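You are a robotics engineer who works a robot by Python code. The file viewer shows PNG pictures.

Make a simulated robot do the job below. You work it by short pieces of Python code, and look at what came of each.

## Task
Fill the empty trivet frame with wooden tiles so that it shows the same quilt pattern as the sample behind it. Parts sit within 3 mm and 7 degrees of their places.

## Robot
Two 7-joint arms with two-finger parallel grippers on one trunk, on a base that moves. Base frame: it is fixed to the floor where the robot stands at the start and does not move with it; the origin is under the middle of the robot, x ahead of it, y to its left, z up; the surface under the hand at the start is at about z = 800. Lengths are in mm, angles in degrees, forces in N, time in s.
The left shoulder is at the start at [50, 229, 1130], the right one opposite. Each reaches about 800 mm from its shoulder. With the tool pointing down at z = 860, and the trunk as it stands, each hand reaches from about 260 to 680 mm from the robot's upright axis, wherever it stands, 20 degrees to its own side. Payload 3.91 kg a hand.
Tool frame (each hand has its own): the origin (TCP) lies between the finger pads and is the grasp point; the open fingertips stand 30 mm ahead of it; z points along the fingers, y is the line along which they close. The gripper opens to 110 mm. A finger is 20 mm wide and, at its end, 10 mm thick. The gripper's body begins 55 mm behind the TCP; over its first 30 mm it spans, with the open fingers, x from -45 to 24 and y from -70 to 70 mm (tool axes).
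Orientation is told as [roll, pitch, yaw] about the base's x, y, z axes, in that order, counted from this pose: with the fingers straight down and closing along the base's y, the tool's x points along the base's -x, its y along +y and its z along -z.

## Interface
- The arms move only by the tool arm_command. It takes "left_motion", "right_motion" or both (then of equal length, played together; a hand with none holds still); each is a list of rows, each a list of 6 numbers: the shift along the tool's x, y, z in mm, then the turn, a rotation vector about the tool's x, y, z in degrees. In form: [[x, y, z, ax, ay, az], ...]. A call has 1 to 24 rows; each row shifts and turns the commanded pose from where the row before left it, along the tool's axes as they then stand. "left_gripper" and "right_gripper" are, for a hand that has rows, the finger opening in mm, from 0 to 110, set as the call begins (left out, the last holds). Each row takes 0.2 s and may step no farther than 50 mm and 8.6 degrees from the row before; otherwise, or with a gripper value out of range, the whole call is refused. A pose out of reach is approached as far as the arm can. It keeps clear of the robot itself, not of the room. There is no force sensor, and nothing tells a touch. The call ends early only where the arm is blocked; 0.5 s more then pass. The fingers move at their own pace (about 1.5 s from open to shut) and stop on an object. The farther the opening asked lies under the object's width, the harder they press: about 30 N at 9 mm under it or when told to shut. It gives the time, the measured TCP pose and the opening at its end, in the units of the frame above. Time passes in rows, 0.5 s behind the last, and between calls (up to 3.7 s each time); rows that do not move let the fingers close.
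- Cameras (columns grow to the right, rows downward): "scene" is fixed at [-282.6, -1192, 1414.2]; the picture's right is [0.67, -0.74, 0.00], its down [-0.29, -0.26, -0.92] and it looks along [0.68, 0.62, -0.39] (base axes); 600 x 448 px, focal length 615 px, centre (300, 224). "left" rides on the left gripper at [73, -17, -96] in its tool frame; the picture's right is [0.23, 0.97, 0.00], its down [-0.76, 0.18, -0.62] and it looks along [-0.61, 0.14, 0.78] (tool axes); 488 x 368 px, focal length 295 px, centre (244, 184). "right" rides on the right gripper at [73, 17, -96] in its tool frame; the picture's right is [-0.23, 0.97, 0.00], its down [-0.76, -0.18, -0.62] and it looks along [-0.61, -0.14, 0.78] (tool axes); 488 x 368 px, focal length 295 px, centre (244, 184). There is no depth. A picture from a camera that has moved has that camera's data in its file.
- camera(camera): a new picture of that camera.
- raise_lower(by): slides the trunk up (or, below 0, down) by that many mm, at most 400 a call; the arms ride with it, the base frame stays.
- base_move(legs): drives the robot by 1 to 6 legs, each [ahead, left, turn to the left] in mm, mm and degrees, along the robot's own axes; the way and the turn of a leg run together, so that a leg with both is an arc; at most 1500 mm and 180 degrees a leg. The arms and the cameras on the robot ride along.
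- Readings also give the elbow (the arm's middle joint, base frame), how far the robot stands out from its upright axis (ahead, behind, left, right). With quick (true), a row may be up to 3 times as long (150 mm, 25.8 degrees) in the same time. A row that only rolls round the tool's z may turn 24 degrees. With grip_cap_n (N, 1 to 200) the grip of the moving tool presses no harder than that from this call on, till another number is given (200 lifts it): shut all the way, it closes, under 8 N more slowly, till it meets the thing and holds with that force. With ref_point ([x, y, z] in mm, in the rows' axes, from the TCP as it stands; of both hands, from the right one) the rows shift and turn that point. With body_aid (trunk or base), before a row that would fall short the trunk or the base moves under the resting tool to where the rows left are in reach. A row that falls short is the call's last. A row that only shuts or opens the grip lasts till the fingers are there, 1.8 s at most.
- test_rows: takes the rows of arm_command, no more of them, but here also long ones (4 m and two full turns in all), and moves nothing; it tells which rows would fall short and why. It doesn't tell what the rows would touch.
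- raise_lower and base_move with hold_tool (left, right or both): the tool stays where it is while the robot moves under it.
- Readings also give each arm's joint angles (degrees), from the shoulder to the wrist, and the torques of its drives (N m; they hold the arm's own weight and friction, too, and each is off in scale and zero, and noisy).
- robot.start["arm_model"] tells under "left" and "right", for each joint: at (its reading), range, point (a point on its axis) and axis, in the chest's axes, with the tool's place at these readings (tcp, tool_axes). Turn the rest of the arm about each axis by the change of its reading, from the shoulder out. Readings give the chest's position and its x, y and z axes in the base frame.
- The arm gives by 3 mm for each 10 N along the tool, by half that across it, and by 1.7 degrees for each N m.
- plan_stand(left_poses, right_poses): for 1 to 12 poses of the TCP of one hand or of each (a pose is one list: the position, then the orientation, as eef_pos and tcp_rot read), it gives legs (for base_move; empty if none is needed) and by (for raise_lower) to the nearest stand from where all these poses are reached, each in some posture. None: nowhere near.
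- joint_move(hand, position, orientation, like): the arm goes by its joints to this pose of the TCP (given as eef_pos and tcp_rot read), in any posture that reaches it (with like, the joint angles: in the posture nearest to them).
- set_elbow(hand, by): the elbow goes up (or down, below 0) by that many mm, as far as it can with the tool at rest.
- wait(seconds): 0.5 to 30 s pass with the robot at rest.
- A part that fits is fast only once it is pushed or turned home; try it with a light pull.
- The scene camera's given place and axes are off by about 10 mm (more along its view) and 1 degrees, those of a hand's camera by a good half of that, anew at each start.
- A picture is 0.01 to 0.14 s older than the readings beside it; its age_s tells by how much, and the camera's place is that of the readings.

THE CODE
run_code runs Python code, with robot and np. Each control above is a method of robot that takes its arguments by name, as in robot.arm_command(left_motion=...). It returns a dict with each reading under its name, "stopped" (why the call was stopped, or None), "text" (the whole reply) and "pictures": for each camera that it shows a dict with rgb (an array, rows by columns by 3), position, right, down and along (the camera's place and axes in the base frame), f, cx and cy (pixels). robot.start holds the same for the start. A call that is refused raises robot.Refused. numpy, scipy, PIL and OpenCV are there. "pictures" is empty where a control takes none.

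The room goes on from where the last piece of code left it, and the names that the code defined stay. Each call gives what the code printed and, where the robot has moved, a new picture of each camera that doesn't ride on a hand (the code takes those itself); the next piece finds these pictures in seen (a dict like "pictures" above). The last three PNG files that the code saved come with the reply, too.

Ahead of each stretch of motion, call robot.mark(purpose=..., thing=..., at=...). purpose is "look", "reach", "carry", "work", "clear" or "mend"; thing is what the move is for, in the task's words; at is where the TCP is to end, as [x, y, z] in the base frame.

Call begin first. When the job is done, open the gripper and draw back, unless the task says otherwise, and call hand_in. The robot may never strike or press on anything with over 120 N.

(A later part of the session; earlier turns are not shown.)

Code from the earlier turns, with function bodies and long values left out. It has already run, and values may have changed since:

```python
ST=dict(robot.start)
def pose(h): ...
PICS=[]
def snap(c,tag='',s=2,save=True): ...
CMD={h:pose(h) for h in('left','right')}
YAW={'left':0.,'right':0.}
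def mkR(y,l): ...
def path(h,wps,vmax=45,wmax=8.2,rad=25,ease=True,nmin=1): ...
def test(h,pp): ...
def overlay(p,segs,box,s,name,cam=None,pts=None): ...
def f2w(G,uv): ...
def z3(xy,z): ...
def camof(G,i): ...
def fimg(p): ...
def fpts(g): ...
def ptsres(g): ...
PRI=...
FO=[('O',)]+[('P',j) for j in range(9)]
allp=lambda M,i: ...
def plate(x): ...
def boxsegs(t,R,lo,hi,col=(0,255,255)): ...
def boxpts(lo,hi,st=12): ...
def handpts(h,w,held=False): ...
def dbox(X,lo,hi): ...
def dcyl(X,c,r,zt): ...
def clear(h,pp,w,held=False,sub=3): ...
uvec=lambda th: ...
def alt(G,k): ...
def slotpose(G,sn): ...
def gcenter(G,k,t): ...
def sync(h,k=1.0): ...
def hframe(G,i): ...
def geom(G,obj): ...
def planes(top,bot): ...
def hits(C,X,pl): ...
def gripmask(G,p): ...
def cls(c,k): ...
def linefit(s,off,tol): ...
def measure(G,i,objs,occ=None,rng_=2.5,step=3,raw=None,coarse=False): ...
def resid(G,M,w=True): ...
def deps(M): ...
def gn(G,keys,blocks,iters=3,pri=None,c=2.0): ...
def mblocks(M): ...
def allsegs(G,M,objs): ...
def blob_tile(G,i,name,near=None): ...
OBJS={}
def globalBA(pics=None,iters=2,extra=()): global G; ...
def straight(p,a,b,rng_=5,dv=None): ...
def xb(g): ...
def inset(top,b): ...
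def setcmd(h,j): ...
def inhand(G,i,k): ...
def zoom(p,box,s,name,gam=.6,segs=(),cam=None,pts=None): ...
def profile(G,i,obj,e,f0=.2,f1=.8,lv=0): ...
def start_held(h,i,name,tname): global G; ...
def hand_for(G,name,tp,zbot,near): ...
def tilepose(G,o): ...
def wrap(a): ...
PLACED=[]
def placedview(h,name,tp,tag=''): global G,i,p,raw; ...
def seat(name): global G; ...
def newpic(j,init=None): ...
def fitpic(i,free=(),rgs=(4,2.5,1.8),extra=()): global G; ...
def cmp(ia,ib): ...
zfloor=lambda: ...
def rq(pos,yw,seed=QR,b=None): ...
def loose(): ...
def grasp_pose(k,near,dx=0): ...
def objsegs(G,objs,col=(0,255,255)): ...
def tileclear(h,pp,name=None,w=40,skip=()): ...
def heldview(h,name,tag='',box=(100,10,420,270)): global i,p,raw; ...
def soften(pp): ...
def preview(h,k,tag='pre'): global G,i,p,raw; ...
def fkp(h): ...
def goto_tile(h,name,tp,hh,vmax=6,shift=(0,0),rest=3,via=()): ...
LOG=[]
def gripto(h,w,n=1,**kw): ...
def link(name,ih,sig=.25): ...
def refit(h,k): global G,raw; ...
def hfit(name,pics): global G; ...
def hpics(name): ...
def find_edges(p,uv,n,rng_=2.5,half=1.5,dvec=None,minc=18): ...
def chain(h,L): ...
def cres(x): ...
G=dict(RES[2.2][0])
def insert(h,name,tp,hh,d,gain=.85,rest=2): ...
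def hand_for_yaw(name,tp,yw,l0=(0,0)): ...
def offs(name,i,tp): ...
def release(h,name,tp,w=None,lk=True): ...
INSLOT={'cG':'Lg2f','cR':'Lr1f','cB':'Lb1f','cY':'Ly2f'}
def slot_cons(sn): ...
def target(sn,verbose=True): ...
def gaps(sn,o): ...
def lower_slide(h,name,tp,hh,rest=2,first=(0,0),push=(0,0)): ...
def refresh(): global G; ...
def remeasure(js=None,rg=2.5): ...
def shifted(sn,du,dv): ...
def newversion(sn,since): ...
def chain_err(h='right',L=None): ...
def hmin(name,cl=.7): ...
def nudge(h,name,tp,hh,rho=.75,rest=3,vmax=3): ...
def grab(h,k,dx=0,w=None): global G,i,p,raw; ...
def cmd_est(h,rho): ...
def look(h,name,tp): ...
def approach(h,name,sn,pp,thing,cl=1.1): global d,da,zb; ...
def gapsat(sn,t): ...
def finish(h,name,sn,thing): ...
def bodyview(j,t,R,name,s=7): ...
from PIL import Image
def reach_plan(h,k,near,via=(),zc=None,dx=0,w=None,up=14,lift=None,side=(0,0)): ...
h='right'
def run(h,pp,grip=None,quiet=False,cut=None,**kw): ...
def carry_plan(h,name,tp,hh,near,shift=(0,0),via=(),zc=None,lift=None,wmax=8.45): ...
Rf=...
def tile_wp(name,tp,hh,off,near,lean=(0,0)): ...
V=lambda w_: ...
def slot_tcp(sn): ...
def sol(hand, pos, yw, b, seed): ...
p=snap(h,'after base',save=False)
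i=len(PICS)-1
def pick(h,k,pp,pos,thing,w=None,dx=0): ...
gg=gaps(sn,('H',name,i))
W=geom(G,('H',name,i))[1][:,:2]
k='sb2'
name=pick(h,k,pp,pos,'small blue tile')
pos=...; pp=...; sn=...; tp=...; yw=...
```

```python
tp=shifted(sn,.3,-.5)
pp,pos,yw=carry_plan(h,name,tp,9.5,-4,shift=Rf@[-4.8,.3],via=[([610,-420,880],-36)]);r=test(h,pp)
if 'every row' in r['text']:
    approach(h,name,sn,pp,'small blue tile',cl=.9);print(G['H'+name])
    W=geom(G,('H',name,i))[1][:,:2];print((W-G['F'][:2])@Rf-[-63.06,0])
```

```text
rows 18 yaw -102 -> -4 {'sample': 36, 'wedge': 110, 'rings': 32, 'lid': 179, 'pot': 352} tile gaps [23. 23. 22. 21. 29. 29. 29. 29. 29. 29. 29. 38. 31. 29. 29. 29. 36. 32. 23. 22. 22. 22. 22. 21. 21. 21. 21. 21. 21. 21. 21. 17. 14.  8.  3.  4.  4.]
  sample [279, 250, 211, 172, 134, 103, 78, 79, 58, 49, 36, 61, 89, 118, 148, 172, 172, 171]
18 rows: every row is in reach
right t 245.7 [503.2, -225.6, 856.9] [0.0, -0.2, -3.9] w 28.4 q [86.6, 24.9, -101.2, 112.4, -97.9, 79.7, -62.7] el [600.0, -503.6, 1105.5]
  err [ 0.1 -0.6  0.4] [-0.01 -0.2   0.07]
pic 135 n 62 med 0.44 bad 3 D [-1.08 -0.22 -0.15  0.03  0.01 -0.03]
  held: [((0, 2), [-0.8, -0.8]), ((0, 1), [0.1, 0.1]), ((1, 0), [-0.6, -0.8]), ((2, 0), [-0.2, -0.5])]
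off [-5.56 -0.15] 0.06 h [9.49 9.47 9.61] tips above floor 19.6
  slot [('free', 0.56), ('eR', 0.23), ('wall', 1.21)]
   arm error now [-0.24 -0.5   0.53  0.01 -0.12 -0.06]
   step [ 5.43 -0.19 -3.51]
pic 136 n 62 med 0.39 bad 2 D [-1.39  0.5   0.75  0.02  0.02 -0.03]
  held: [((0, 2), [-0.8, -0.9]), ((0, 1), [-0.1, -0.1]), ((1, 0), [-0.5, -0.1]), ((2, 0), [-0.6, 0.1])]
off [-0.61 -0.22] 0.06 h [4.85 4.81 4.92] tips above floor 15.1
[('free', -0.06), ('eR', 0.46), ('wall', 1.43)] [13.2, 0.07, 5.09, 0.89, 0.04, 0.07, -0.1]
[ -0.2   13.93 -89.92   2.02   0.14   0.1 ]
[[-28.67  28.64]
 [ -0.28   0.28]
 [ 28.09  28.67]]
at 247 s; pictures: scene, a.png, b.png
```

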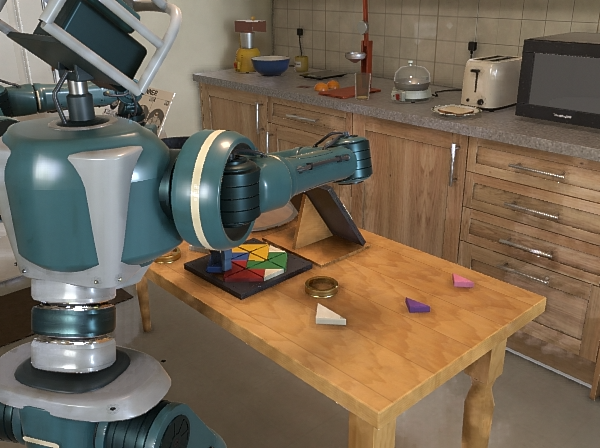

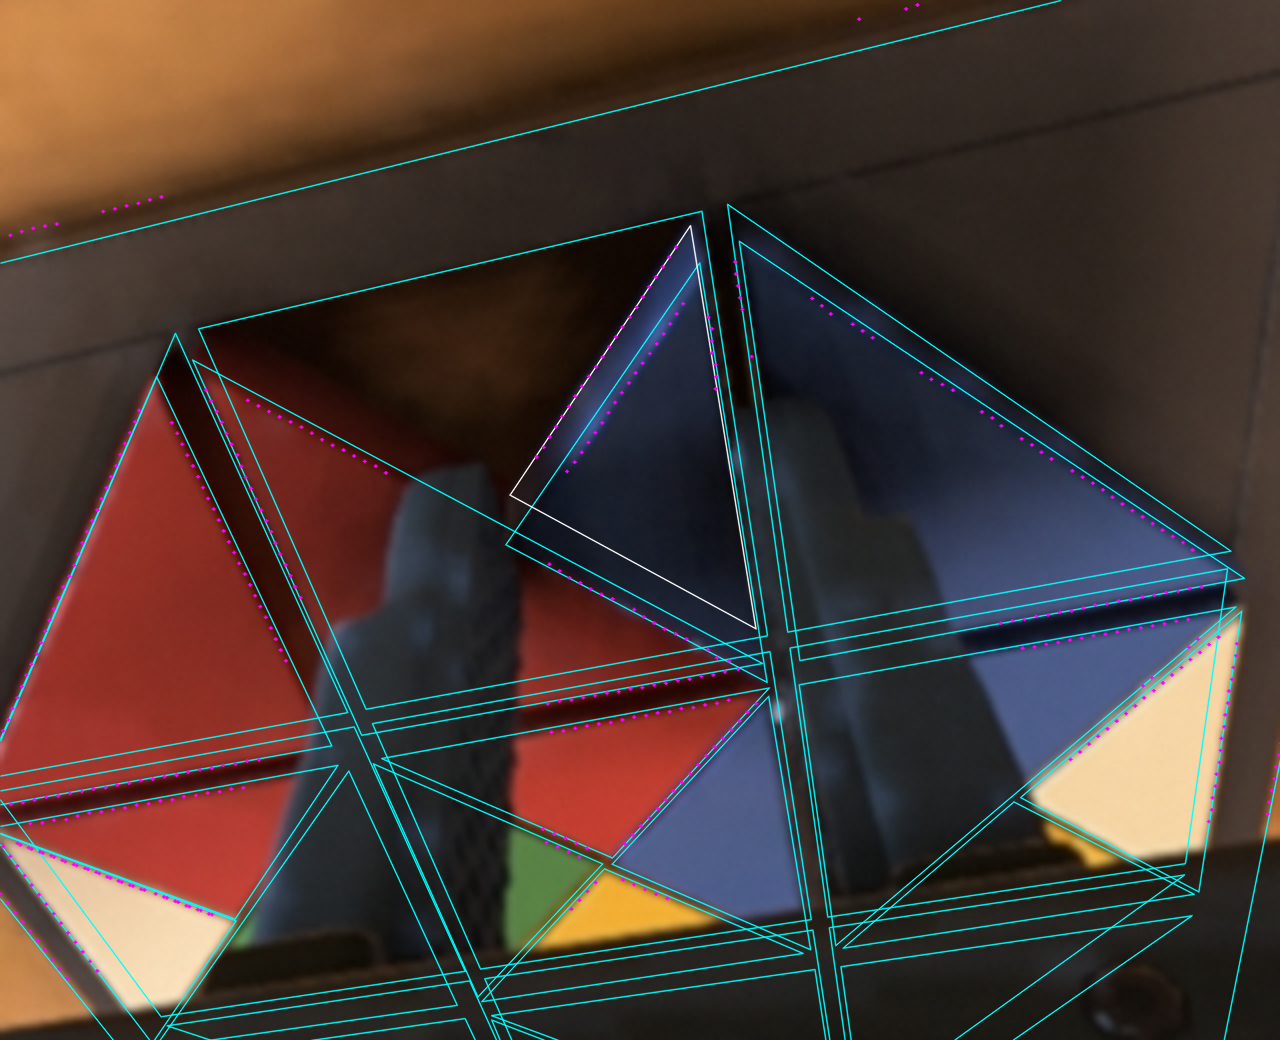

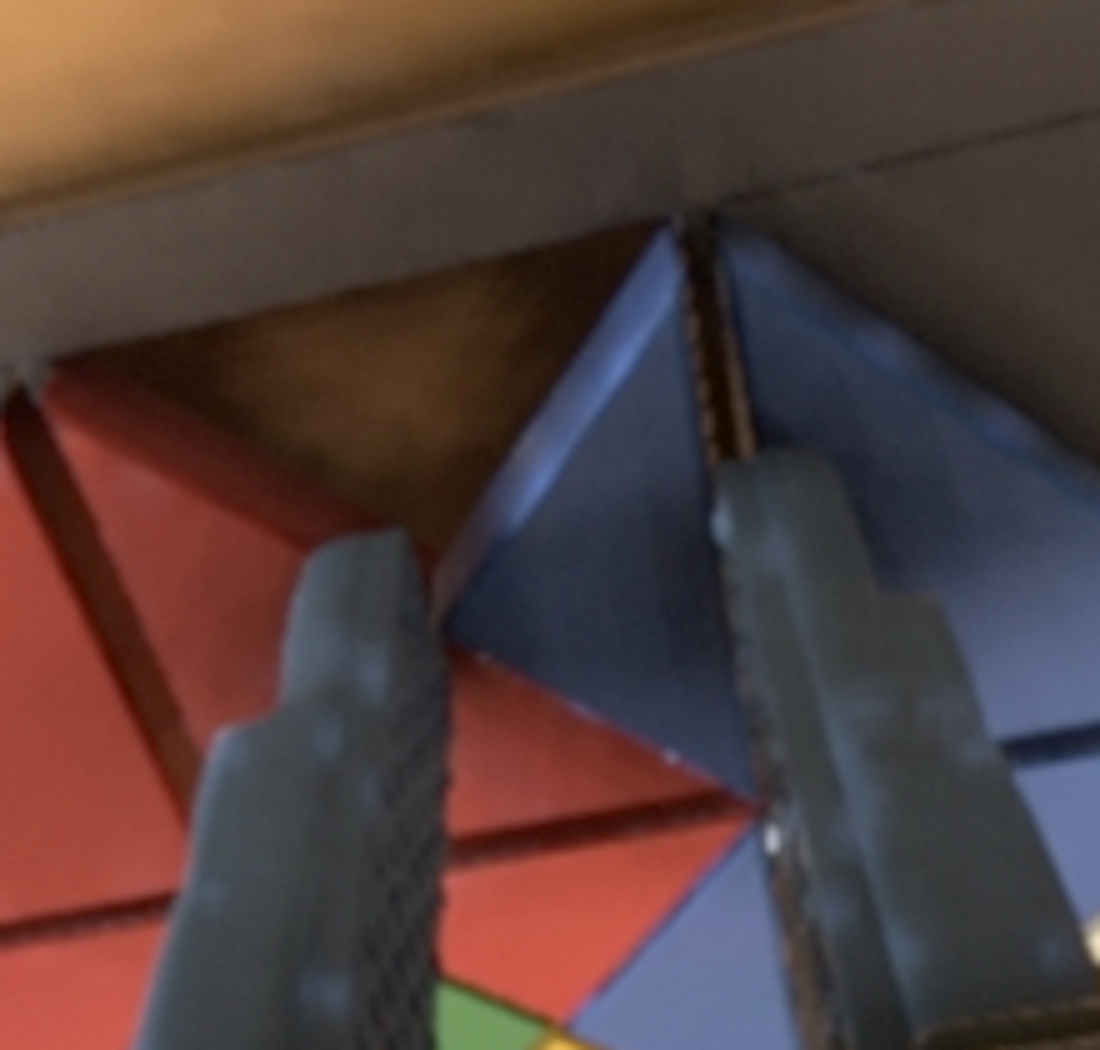

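```python
finish(h,name,sn,'small blue tile');zoom(p,(140,20,360,230),5,'b.png',.75)
print('eR',gaps('eR',('T',INSLOT['eR'],1)));print(target('wN'))
k='sw4';pp,pos,yw=reach_plan(h,k,-75,zc=874);print(np.round(pp));test(h,pp+[np.r_[pos,yw,0,0]])
from scipy.spatial import cKDTree
tl,Rl=pose('left');KT=cKDTree(handpts('left',45)@Rl.T+tl)
def lr(pp,w=40): return [round(float(KT.query(handpts('right',w)@mkR(v[3],v[4:6]).T+v[:3])[0].min())) for v in pp]
print(lr(pp+[np.r_[pos,yw,0,0]]),sol('right',pos,yw,(149.5,-335.9,24.7,1129),np.array(ST['right_joint angles'])))
```

```text
right t 247.8 [508.4, -226.4, 851.5] [0.0, -0.2, -3.9] w 34.2 q [86.2, 25.2, -101.5, 111.5, -98.3, 79.3, -63.7] el [600.9, -504.6, 1100.2]
pic 137 n 64 med 0.41 bad 2 D [-1.35  0.54  0.73 -0.    0.02 -0.06]
hand moved [ 0.04  0.04 -0.02] free fit [ 0.16 -0.13  0.09  0.35  0.21  0.96] sd [0.7  0.57 0.65 1.81 2.62 2.57] h [ 0.86  0.3  -0.11]
pic 137 n 58 med 0.4 bad 2 D [-1.38  0.55  0.74 -0.01  0.04 -0.03]
pic 137 n 64 med 0.37 bad 2 D [-1.35  0.53  0.73  0.01  0.02 -0.06]
  seated fit [-0.18 -0.37] 0.12 [((0, 2), [-0.2, -0.2]), ((2, 0), [-0.1, -0.1])]
sB [('free', 0.18), ('eR', 0.1), ('wall', 1.51)]
   arm error now [-0.69 -0.29 -0.37 -0.02 -0.19 -0.01]
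eR [('wall', 1.04), ('wall', 1.18), ('sB', 0.13), ('free', 0.14)]
wN shift [0.11 0.04] play 0.82 [('eR', np.float64(0.86)), ('sB', np.float64(0.92)), ('wall', np.float64(0.71))]
[ 477.02 -238.49   -3.91]
rows 12 yaw -4 -> -75 {'sample': 104, 'wedge': 177, 'rings': 25, 'lid': 74, 'pot': 182} tile gaps [ 3. 12. 22. 23. 24. 24. 24. 23. 23. 23. 23. 23. 22. 22. 22. 22. 21. 21. 21. 20. 25. 21. 16. 14. 12.]
  at grasp {'sample': 109, 'wedge': 175, 'rings': 24, 'lid': 70, 'pot': 182} 24.3
   every row is in reach
[[ 509. -222.  871.   -6.   -0.   -0.]
 [ 516. -207.  873.  -13.    0.    0.]
 [ 522. -192.  873.  -21.    0.    0.]
 [ 528. -177.  873.  -29.    0.    0.]
 [ 534. -161.  872.  -36.    0.    0.]
 [ 541. -146.  872.  -44.    0.    0.]
 [ 547. -131.  871.  -51.    0.    0.]
 [ 553. -116.  871.  -59.    0.    0.]
 [ 559. -101.  870.  -66.    0.    0.]
 [ 566.  -86.  867.  -74.    0.    0.]
 [ 566.  -85.  858.  -74.    0.    0.]
 [ 567.  -84.  853.  -75.    0.    0.]]
13 rows: every row is in reach
[162, 150, 136, 116, 100, 91, 78, 60, 47, 39, 38, 37, 41] ([81, 1, -96, 68, -96, 81, -12], np.float64(0.0))
at 248 s; pictures: scene, a.png, b.png
```

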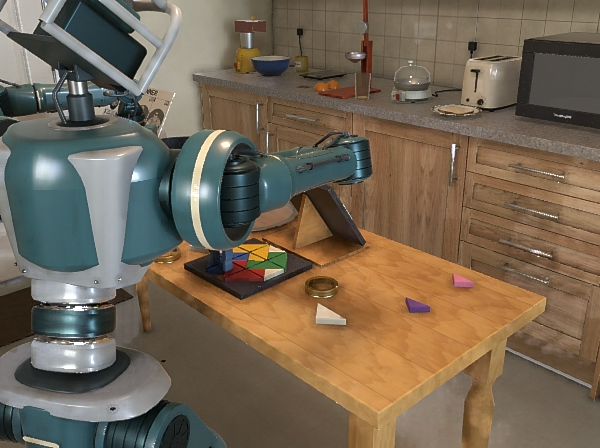

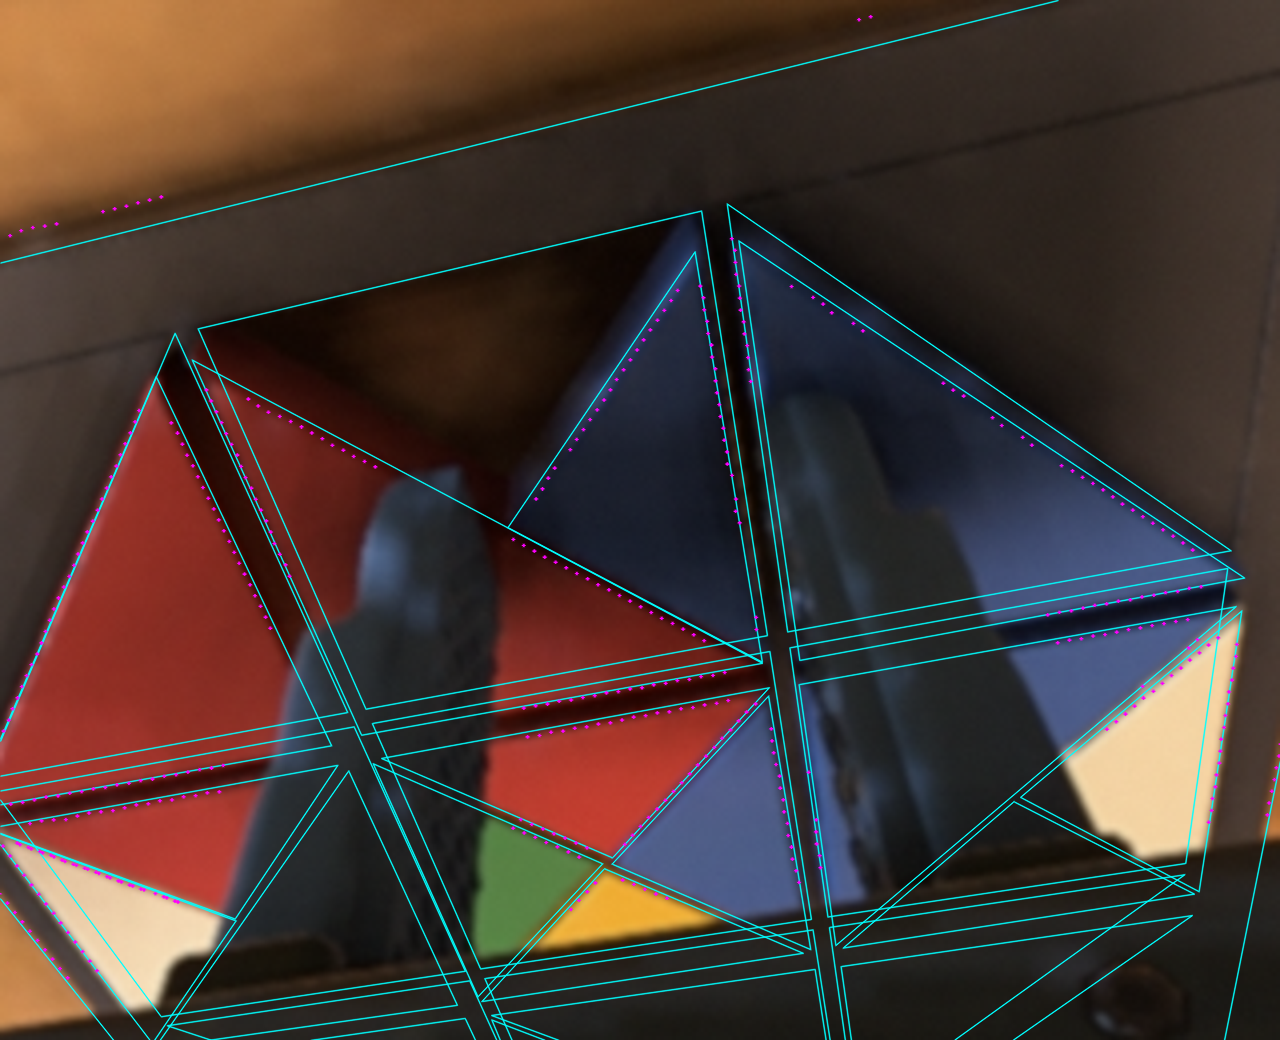

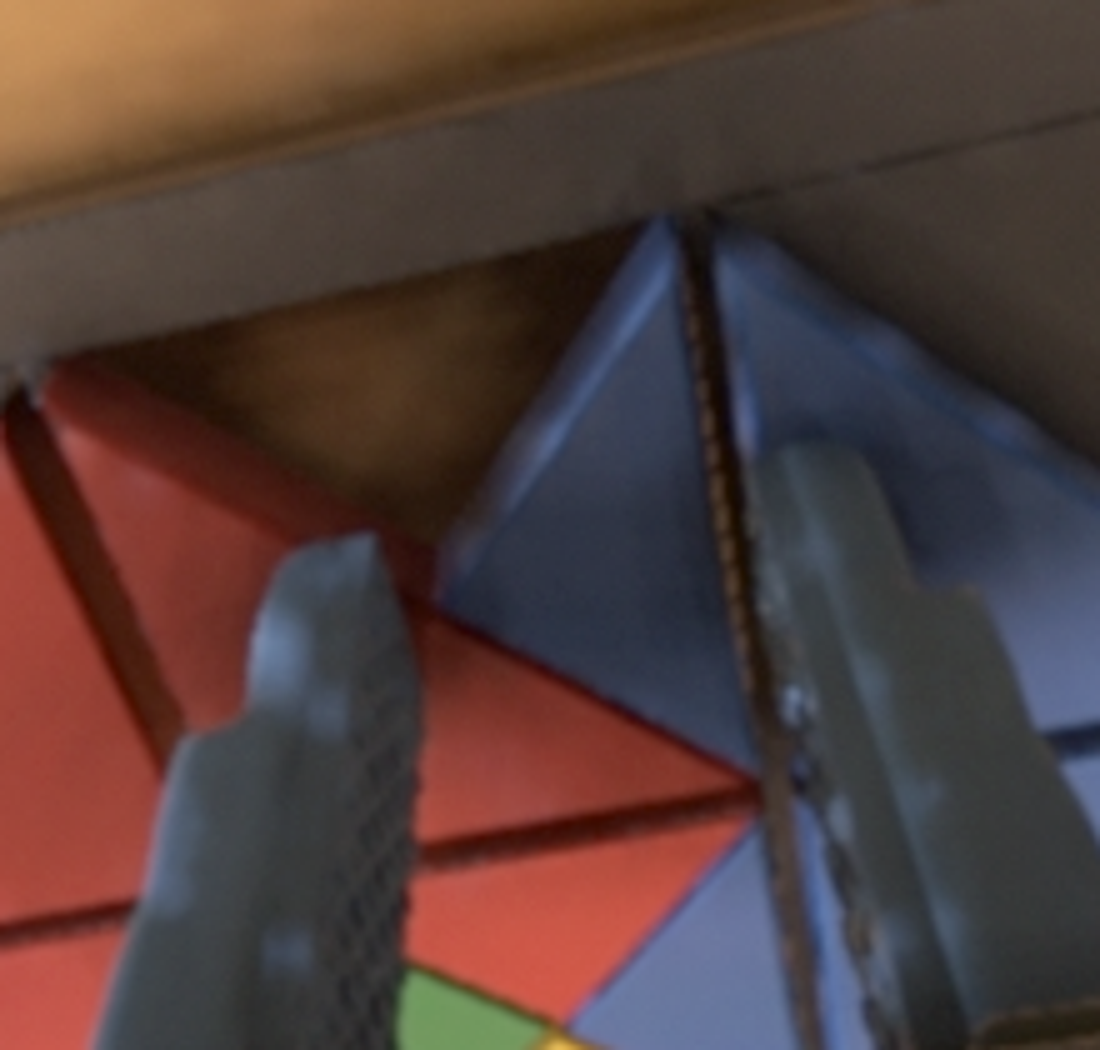

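```python
name=pick(h,k,pp,pos,'small white tile')
if name:
    PRI['H'+name][0][3]=(G['H'+name][3]+2.4)/2;PRI['H'+name][1][3]=.2
    sn='wN';tp=target(sn);tp[:2]+=uvec(tp[2])*.6;print(gapsat(sn,tp))
    pp,pos,yw=carry_plan(h,name,tp,9.5,-94,shift=-uvec(tp[2])*5.3,zc=878);test(h,pp);print(np.round(pp),lr(pp,28))
```

```text
right t 250.6 [566.0, -83.9, 853.1] [-0.2, 0.1, -74.9] w 39.2 q [83.5, 1.3, -96.1, 69.4, -93.9, 81.9, -11.6] el [566.6, -385.3, 1085.3]
  err [-0.6  0.2 -0.2] [ 0.04  0.22 -0.13]
pic 138 n 12 med 0.36 bad 0 D [ 0.72  0.04  0.9  -0.02  0.03 -0.02]
  in hand [  0.22 -14.12  90.26 -12.4 ] [((0, 0), [-0.3, 0.3]), ((1, 2), [0.4, 0.5]), ((2, 0), [0.0, 0.2])]
   arm error now [-0.12  0.18  0.55  0.01  0.2  -0.14]
pic 139 n 8 med 0.37 bad 0 D [-0.55  0.3   0.57 -0.01  0.02  0.03]
  before closing [  0.56 -14.87  89.72   2.39]
right t 252.7 [568.1, -84.0, 838.5] [-0.2, 0.1, -74.3] w 28.3 q [82.1, 1.0, -96.9, 68.3, -94.7, 80.5, -12.8] el [562.9, -382.5, 1078.8]
pic 140 n 8 med 0.57 bad 0 D [-0.92  0.06 -0.15 -0.02  0.01 -0.01]
   arm error now [ 0.48  0.12 -0.7   0.03  0.29  0.29]
H [ -0.53 -14.43  90.02   3.26   0.13   0.04] sd [0.42 0.11 0.13 0.55 0.38 0.29] [((0, 0), [-0.2, 0.3]), ((1, 2), [0.9, -0.4]), ((2, 0), [0.2, 0.0])]
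wN shift [0.11 0.04] play 0.82 [('eR', np.float64(0.86)), ('sB', np.float64(0.92)), ('wall', np.float64(0.71))]
[('eR', 0.3918264591100069), ('sB', 0.39182645911003533), ('wall', 1.4160905278219502)]
rows 8 yaw -75 -> -94 {'sample': 105, 'wedge': 161, 'rings': 28, 'lid': 76, 'pot': 182} tile gaps [17. 16. 16. 11. 20. 20. 20. 20. 20. 20. 20. 16. 12.  7.  4.  4.  4.]
  sample [105, 109, 124, 140, 156, 171, 171, 172]
8 rows: every row is in reach
[[ 566.  -85.  861.  -75.    0.    0.]
 [ 554. -110.  878.  -78.    0.    0.]
 [ 537. -143.  878.  -82.    0.    0.]
 [ 520. -176.  878.  -86.    0.    0.]
 [ 503. -209.  878.  -90.    0.    0.]
 [ 487. -239.  870.  -94.    0.    0.]
 [ 487. -240.  861.  -94.    0.    0.]
 [ 487. -240.  856.  -94.    0.    0.]] [38, 51, 75, 105, 126, 153, 158, 161]
at 253 s; pictures: scene, a.png
```

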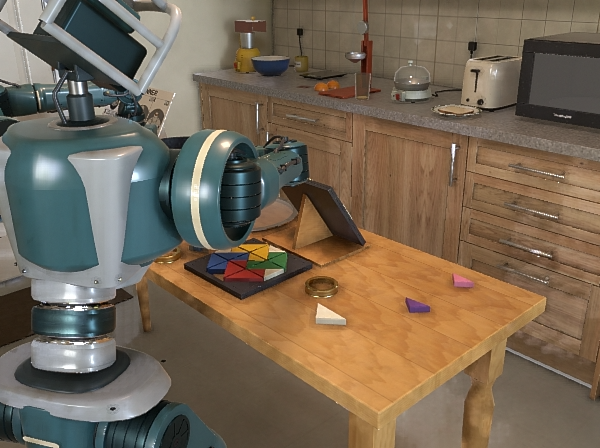

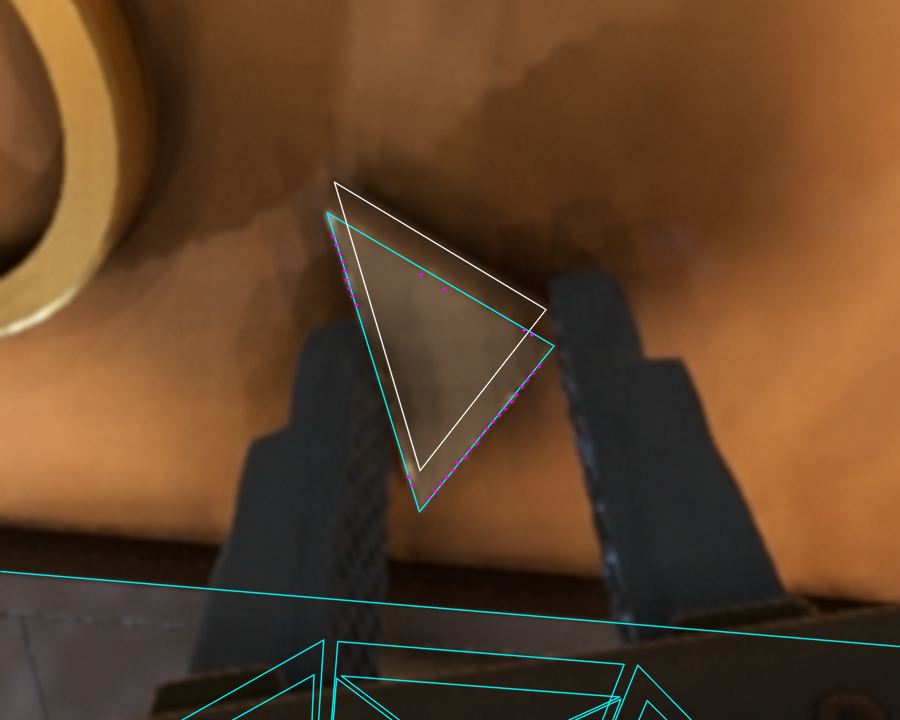

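```python
approach(h,name,sn,pp,'small white tile',cl=.9);print(G['H'+name])
W=geom(G,('H',name,i))[1][:,:2];print((W-G['F'][:2])@Rf-[-63.06,0])
```

```text
right t 254.8 [486.8, -240.0, 855.6] [0.2, -0.1, -93.7] w 28.2 q [84.4, 26.7, -99.8, 117.1, -100.3, 81.6, 30.2] el [599.5, -515.7, 1093.2]
  err [ 0.1 -0.3 -0.1] [-0.11 -0.19  0.22]
pic 141 n 66 med 0.76 bad 6 D [-0.72 -0.74  0.05  0.11  0.18 -0.09]
  held: [((0, 0), [0.6, 0.5]), ((1, 2), [0.5, 0.2]), ((1, 1), [1.6, 1.4]), ((2, 0), [0.2, -0.4])]
off [-5.76 -0.88] 0.21 h [9.15 9.28 9.18] tips above floor 18.5
  slot [('eR', 0.38), ('sB', 0.23), ('wall', 1.42)]
   arm error now [-0.41 -1.02 -0.06  0.02  0.02  0.2 ]
   step [ 5.62  0.14 -2.91]
pic 142 n 66 med 0.77 bad 5 D [-0.64 -0.39  0.02  0.12  0.1  -0.05]
  held: [((0, 0), [0.5, 0.3]), ((1, 2), [0.7, 0.7]), ((2, 0), [0.4, -0.4])]
off [ 0.33 -0.37] 0.32 h [6.39 6.49 6.36] tips above floor 15.6
[('eR', -0.27), ('sB', 0.16), ('wall', 1.61)] [12.7, -0.15, 5.11, 0.75, 0.01, 0.05, -0.11]
[ -0.3  -14.26  90.17   3.03   0.14  -0.04]
[[-28.18 -28.7 ]
 [  0.06  -0.17]
 [-28.47  28.06]]
at 256 s; pictures: scene, a.png, b.png
```

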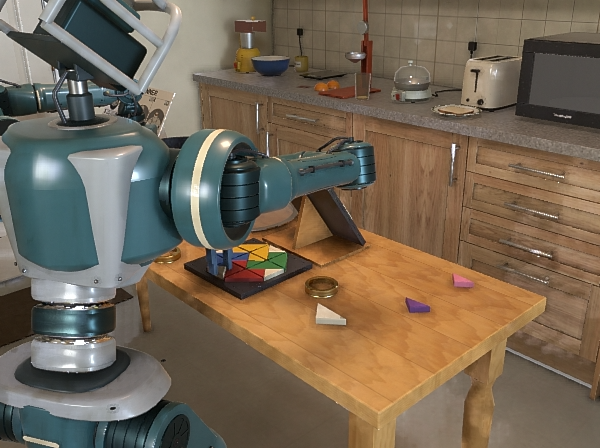

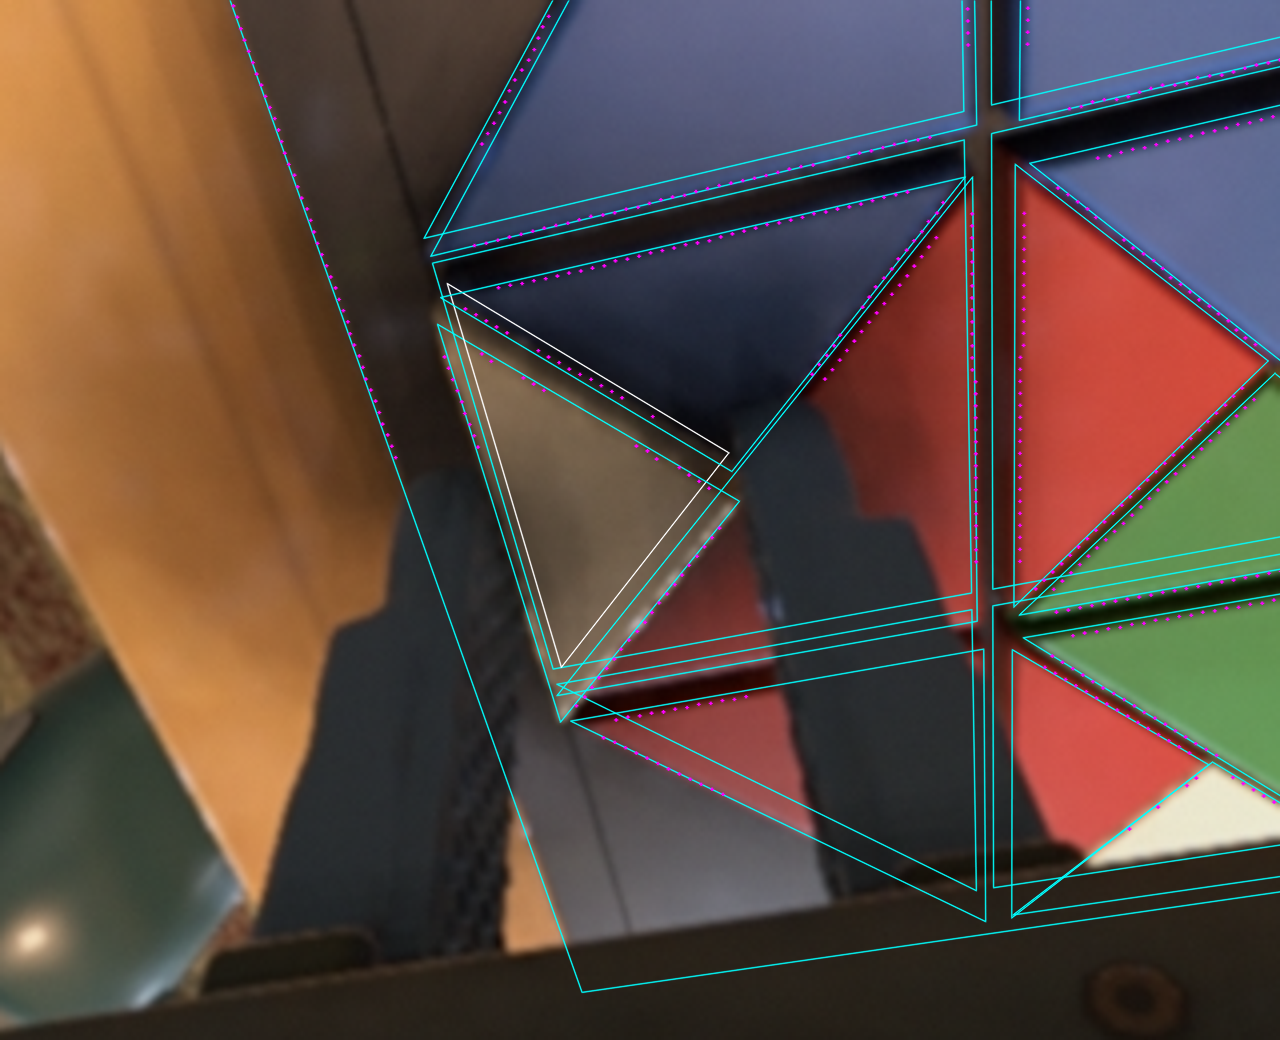

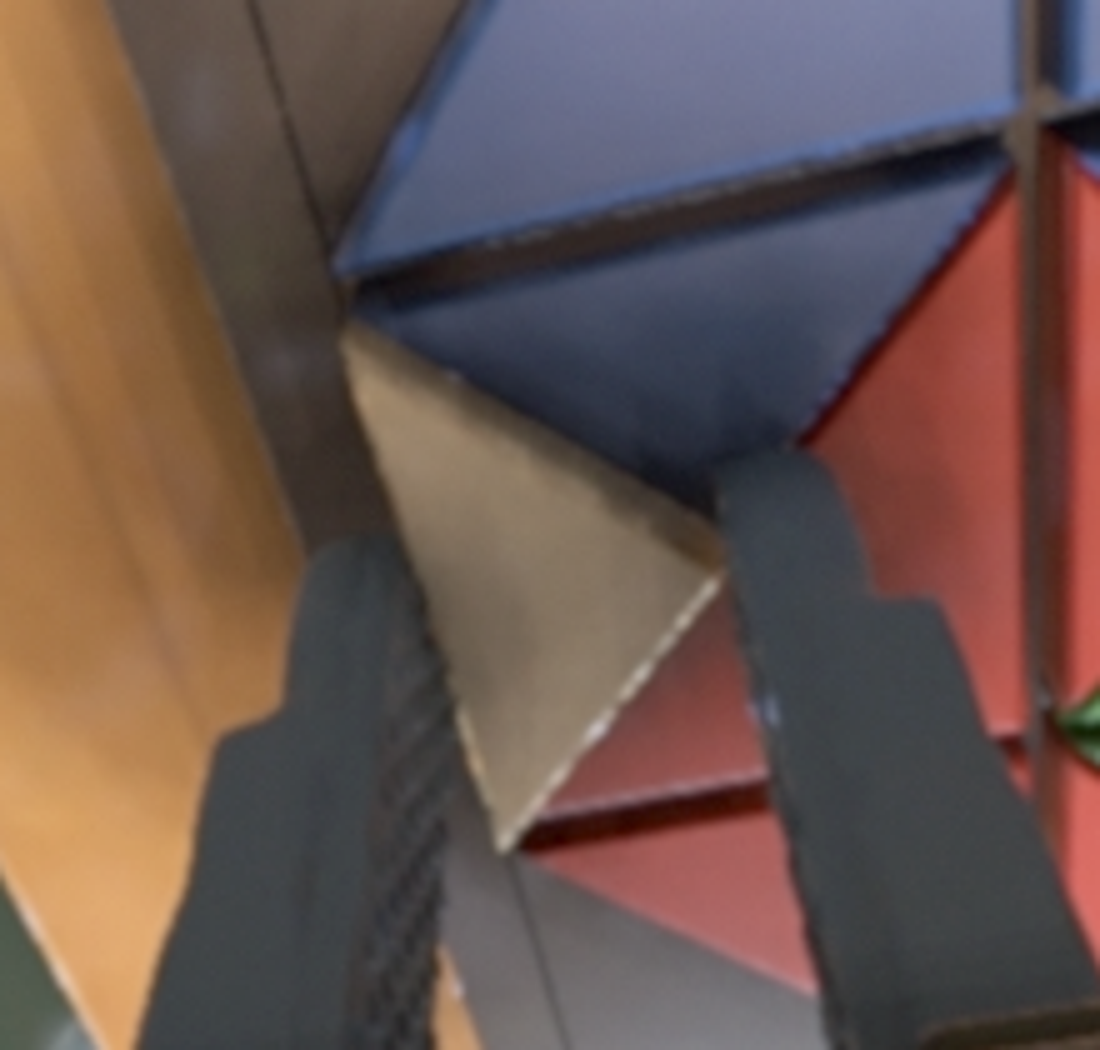

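```python
newversion('eR',142);newversion('sB',142)
finish(h,name,sn,'small white tile');zoom(p,(140,20,360,230),5,'b.png',.75)
print([ (j,q_['cam'],q_['tag']) for j,q_ in enumerate(PICS[:12])])
```

```text
right t 256.9 [492.6, -239.8, 852.8] [0.2, -0.1, -93.7] w 34.2 q [84.2, 27.0, -100.0, 116.1, -100.5, 81.2, 29.0] el [598.5, -515.8, 1093.3]
pic 143 n 64 med 0.54 bad 4 D [-0.54 -0.22  0.06  0.09  0.1  -0.14]
hand moved [0.01 0.17 0.04] free fit [-0.1   0.16 -0.02 -0.14 -1.07  0.28] sd [0.41 0.59 0.38 0.75 1.52 2.23] h [ 0.43 -0.21 -0.64]
pic 143 n 64 med 0.58 bad 4 D [-0.52 -0.23  0.05  0.1   0.1  -0.13]
pic 143 n 64 med 0.57 bad 4 D [-0.54 -0.22  0.07  0.1   0.1  -0.14]
  seated fit [ 0.33 -0.05] 0.27 [((0, 0), [0.1, -0.1]), ((1, 2), [0.3, 0.3]), ((2, 0), [-0.0, 0.1])]
wN [('eR', 0.59), ('sB', -0.77), ('wall', 1.55)]
   arm error now [-0.04 -0.37 -0.06 -0.03 -0.15  0.24]
[(0, 'left', 'start'), (1, 'right', 'start'), (2, 'left', 'A'), (3, 'right', 'A'), (4, 'scene', 'A'), (5, 'left', 'sample'), (6, 'scene', 'start'), (7, 'left', 'pre Lg2'), (8, 'scene', ''), (9, 'left', 'at Lg2'), (10, 'left', 'held Lg2'), (11, 'left', 'hover Lg2')]
at 257 s; pictures: scene, a.png, b.png
```

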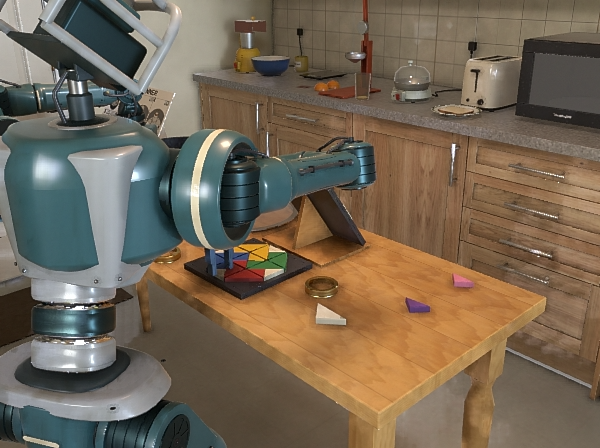

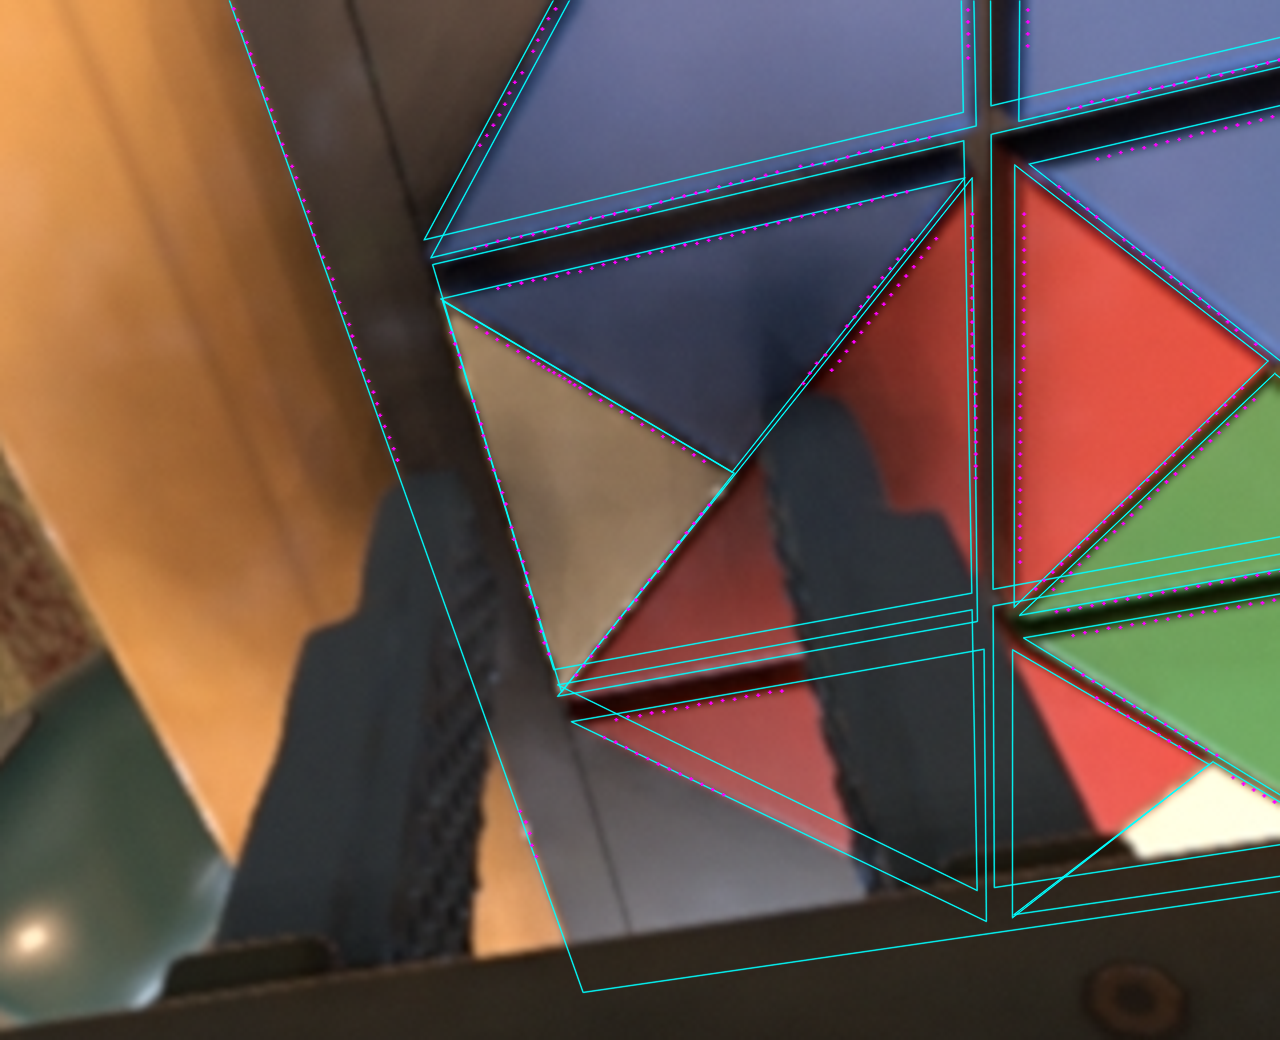

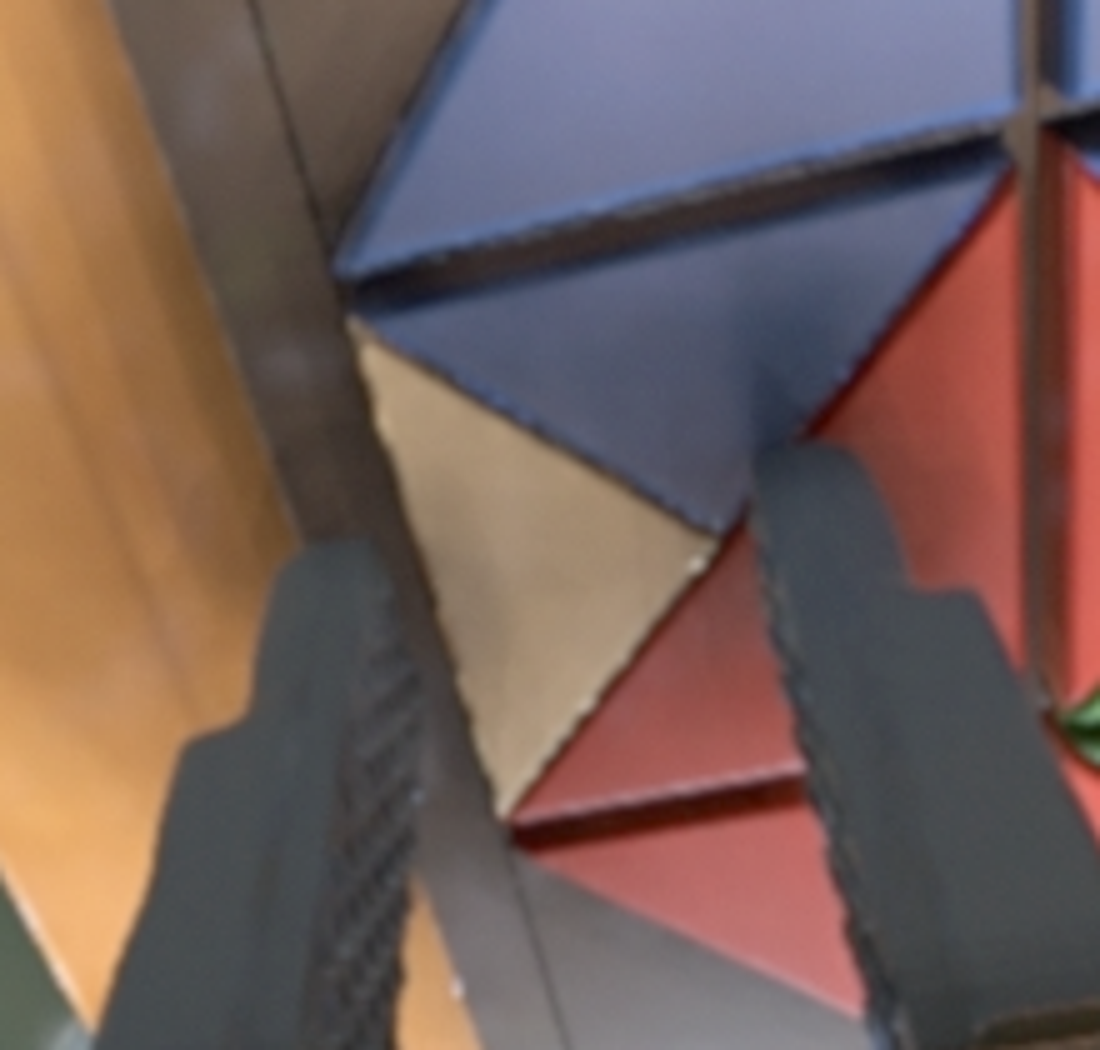

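```python
p0=CMD[h][0]
def view(pos,yw):
    R=mkR(yw,(0,0));c=np.array(pos)+R@[73,17,-96];A=R@np.array([[-.23,.97,0],[-.76,-.18,-.62],[-.61,-.14,.78]]).T
    X=z3(f2w(G,np.array([[95,30],[95,-30],[30,-95],[-30,-95],[-95,-30],[-95,30],[-30,95],[30,95.]])),819);q=(X-c)@A;return np.round(q[:,:2]/q[:,2:]*295+[244,184]).astype(int).tolist()
for pos_,yw_ in [([480,-260,1000],-4),([475,-260,1020],-10),([470,-230,1020],-25),([480,-190,1010],-45)]:
    print(pos_,yw_,view(pos_,yw_))
    pp=soften(path(h,[([p0[0],p0[1],885],YAW[h]+2),(pos_,yw_)],rad=25,vmax=35));test(h,pp);print(min(lr(pp,110)),clear(h,pp,110))
```

```text
[480, -260, 1000] -4 [[318, 197], [271, 205], [206, 175], [189, 131], [233, 51], [301, 34], [376, 90], [374, 143]]
13 rows: every row is in reach
133 {'sample': 149, 'wedge': 157, 'rings': 130, 'lid': 193, 'pot': 336}
[475, -260, 1020] -10 [[330, 184], [285, 195], [221, 171], [201, 130], [235, 52], [297, 29], [376, 73], [380, 125]]
12 rows: every row is in reach
133 {'sample': 151, 'wedge': 157, 'rings': 130, 'lid': 193, 'pot': 336}
[470, -230, 1020] -25 [[346, 176], [303, 197], [235, 187], [206, 155], [216, 78], [267, 41], [359, 61], [380, 109]]
10 rows: every row is in reach
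120 {'sample': 154, 'wedge': 157, 'rings': 130, 'lid': 193, 'pot': 336}
[480, -190, 1010] -45 [[364, 165], [327, 196], [257, 205], [218, 184], [199, 117], [231, 69], [329, 53], [372, 90]]
8 rows: every row is in reach
89 {'sample': 154, 'wedge': 157, 'rings': 130, 'lid': 192, 'pot': 336}
at 257 s; pictures: scene
```

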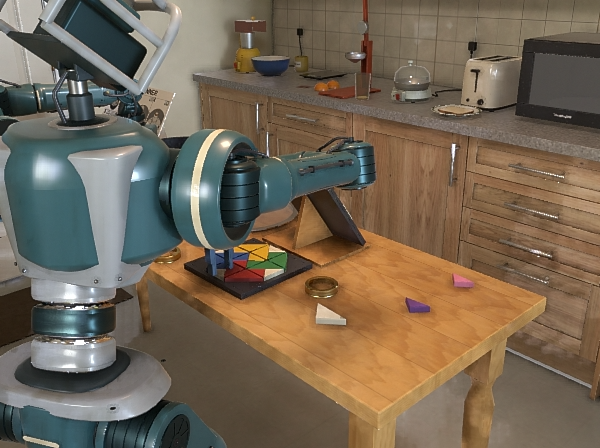

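```python
pos_,yw_=[462,-240,1010],-6;print(view(pos_,yw_))
pp=soften(path(h,[([p0[0],p0[1],885],YAW[h]+2),(pos_,yw_)],rad=25,vmax=35));r=test(h,pp)
if 'every row' in r['text']:
    robot.mark(purpose='clear',thing='trivet frame',at=[float(x) for x in pos_])
    run(h,pp,grip=110)
    p=snap(h,'final',save=False);i=len(PICS)-1;newpic(i);OBJS[i]=FO+PLACED+loose();raw,sd=fitpic(i)
    overlay(p,objsegs(G,OBJS[i]),(140,20,400,250),5,'a.png',camof(G,i),raw)
    zoom(p,(140,20,400,250),5,'b.png',.85)
    q_=PICS[5];Image.fromarray(q_['rgb']).resize((976,736),Image.BICUBIC).save('c.png')
```

```text
[[309, 204], [264, 213], [202, 186], [184, 147], [220, 75], [282, 58], [356, 104], [358, 152]]
13 rows: every row is in reach
right t 259.8 [462.7, -239.5, 1011.1] [0.0, 0.2, -5.9] w 109.9 q [98.4, 25.3, -83.2, 120.0, -77.9, 95.1, -53.6] el [593.2, -506.8, 1169.2]
  err [0.7 0.5 1.1] [0.02 0.2  0.1 ]
pic 144 n 128 med 0.5 bad 7 D [-0.47 -1.12 -0.42 -0.06  0.01  0.02]
at 260 s; pictures: scene, a.png, b.png, c.png
```

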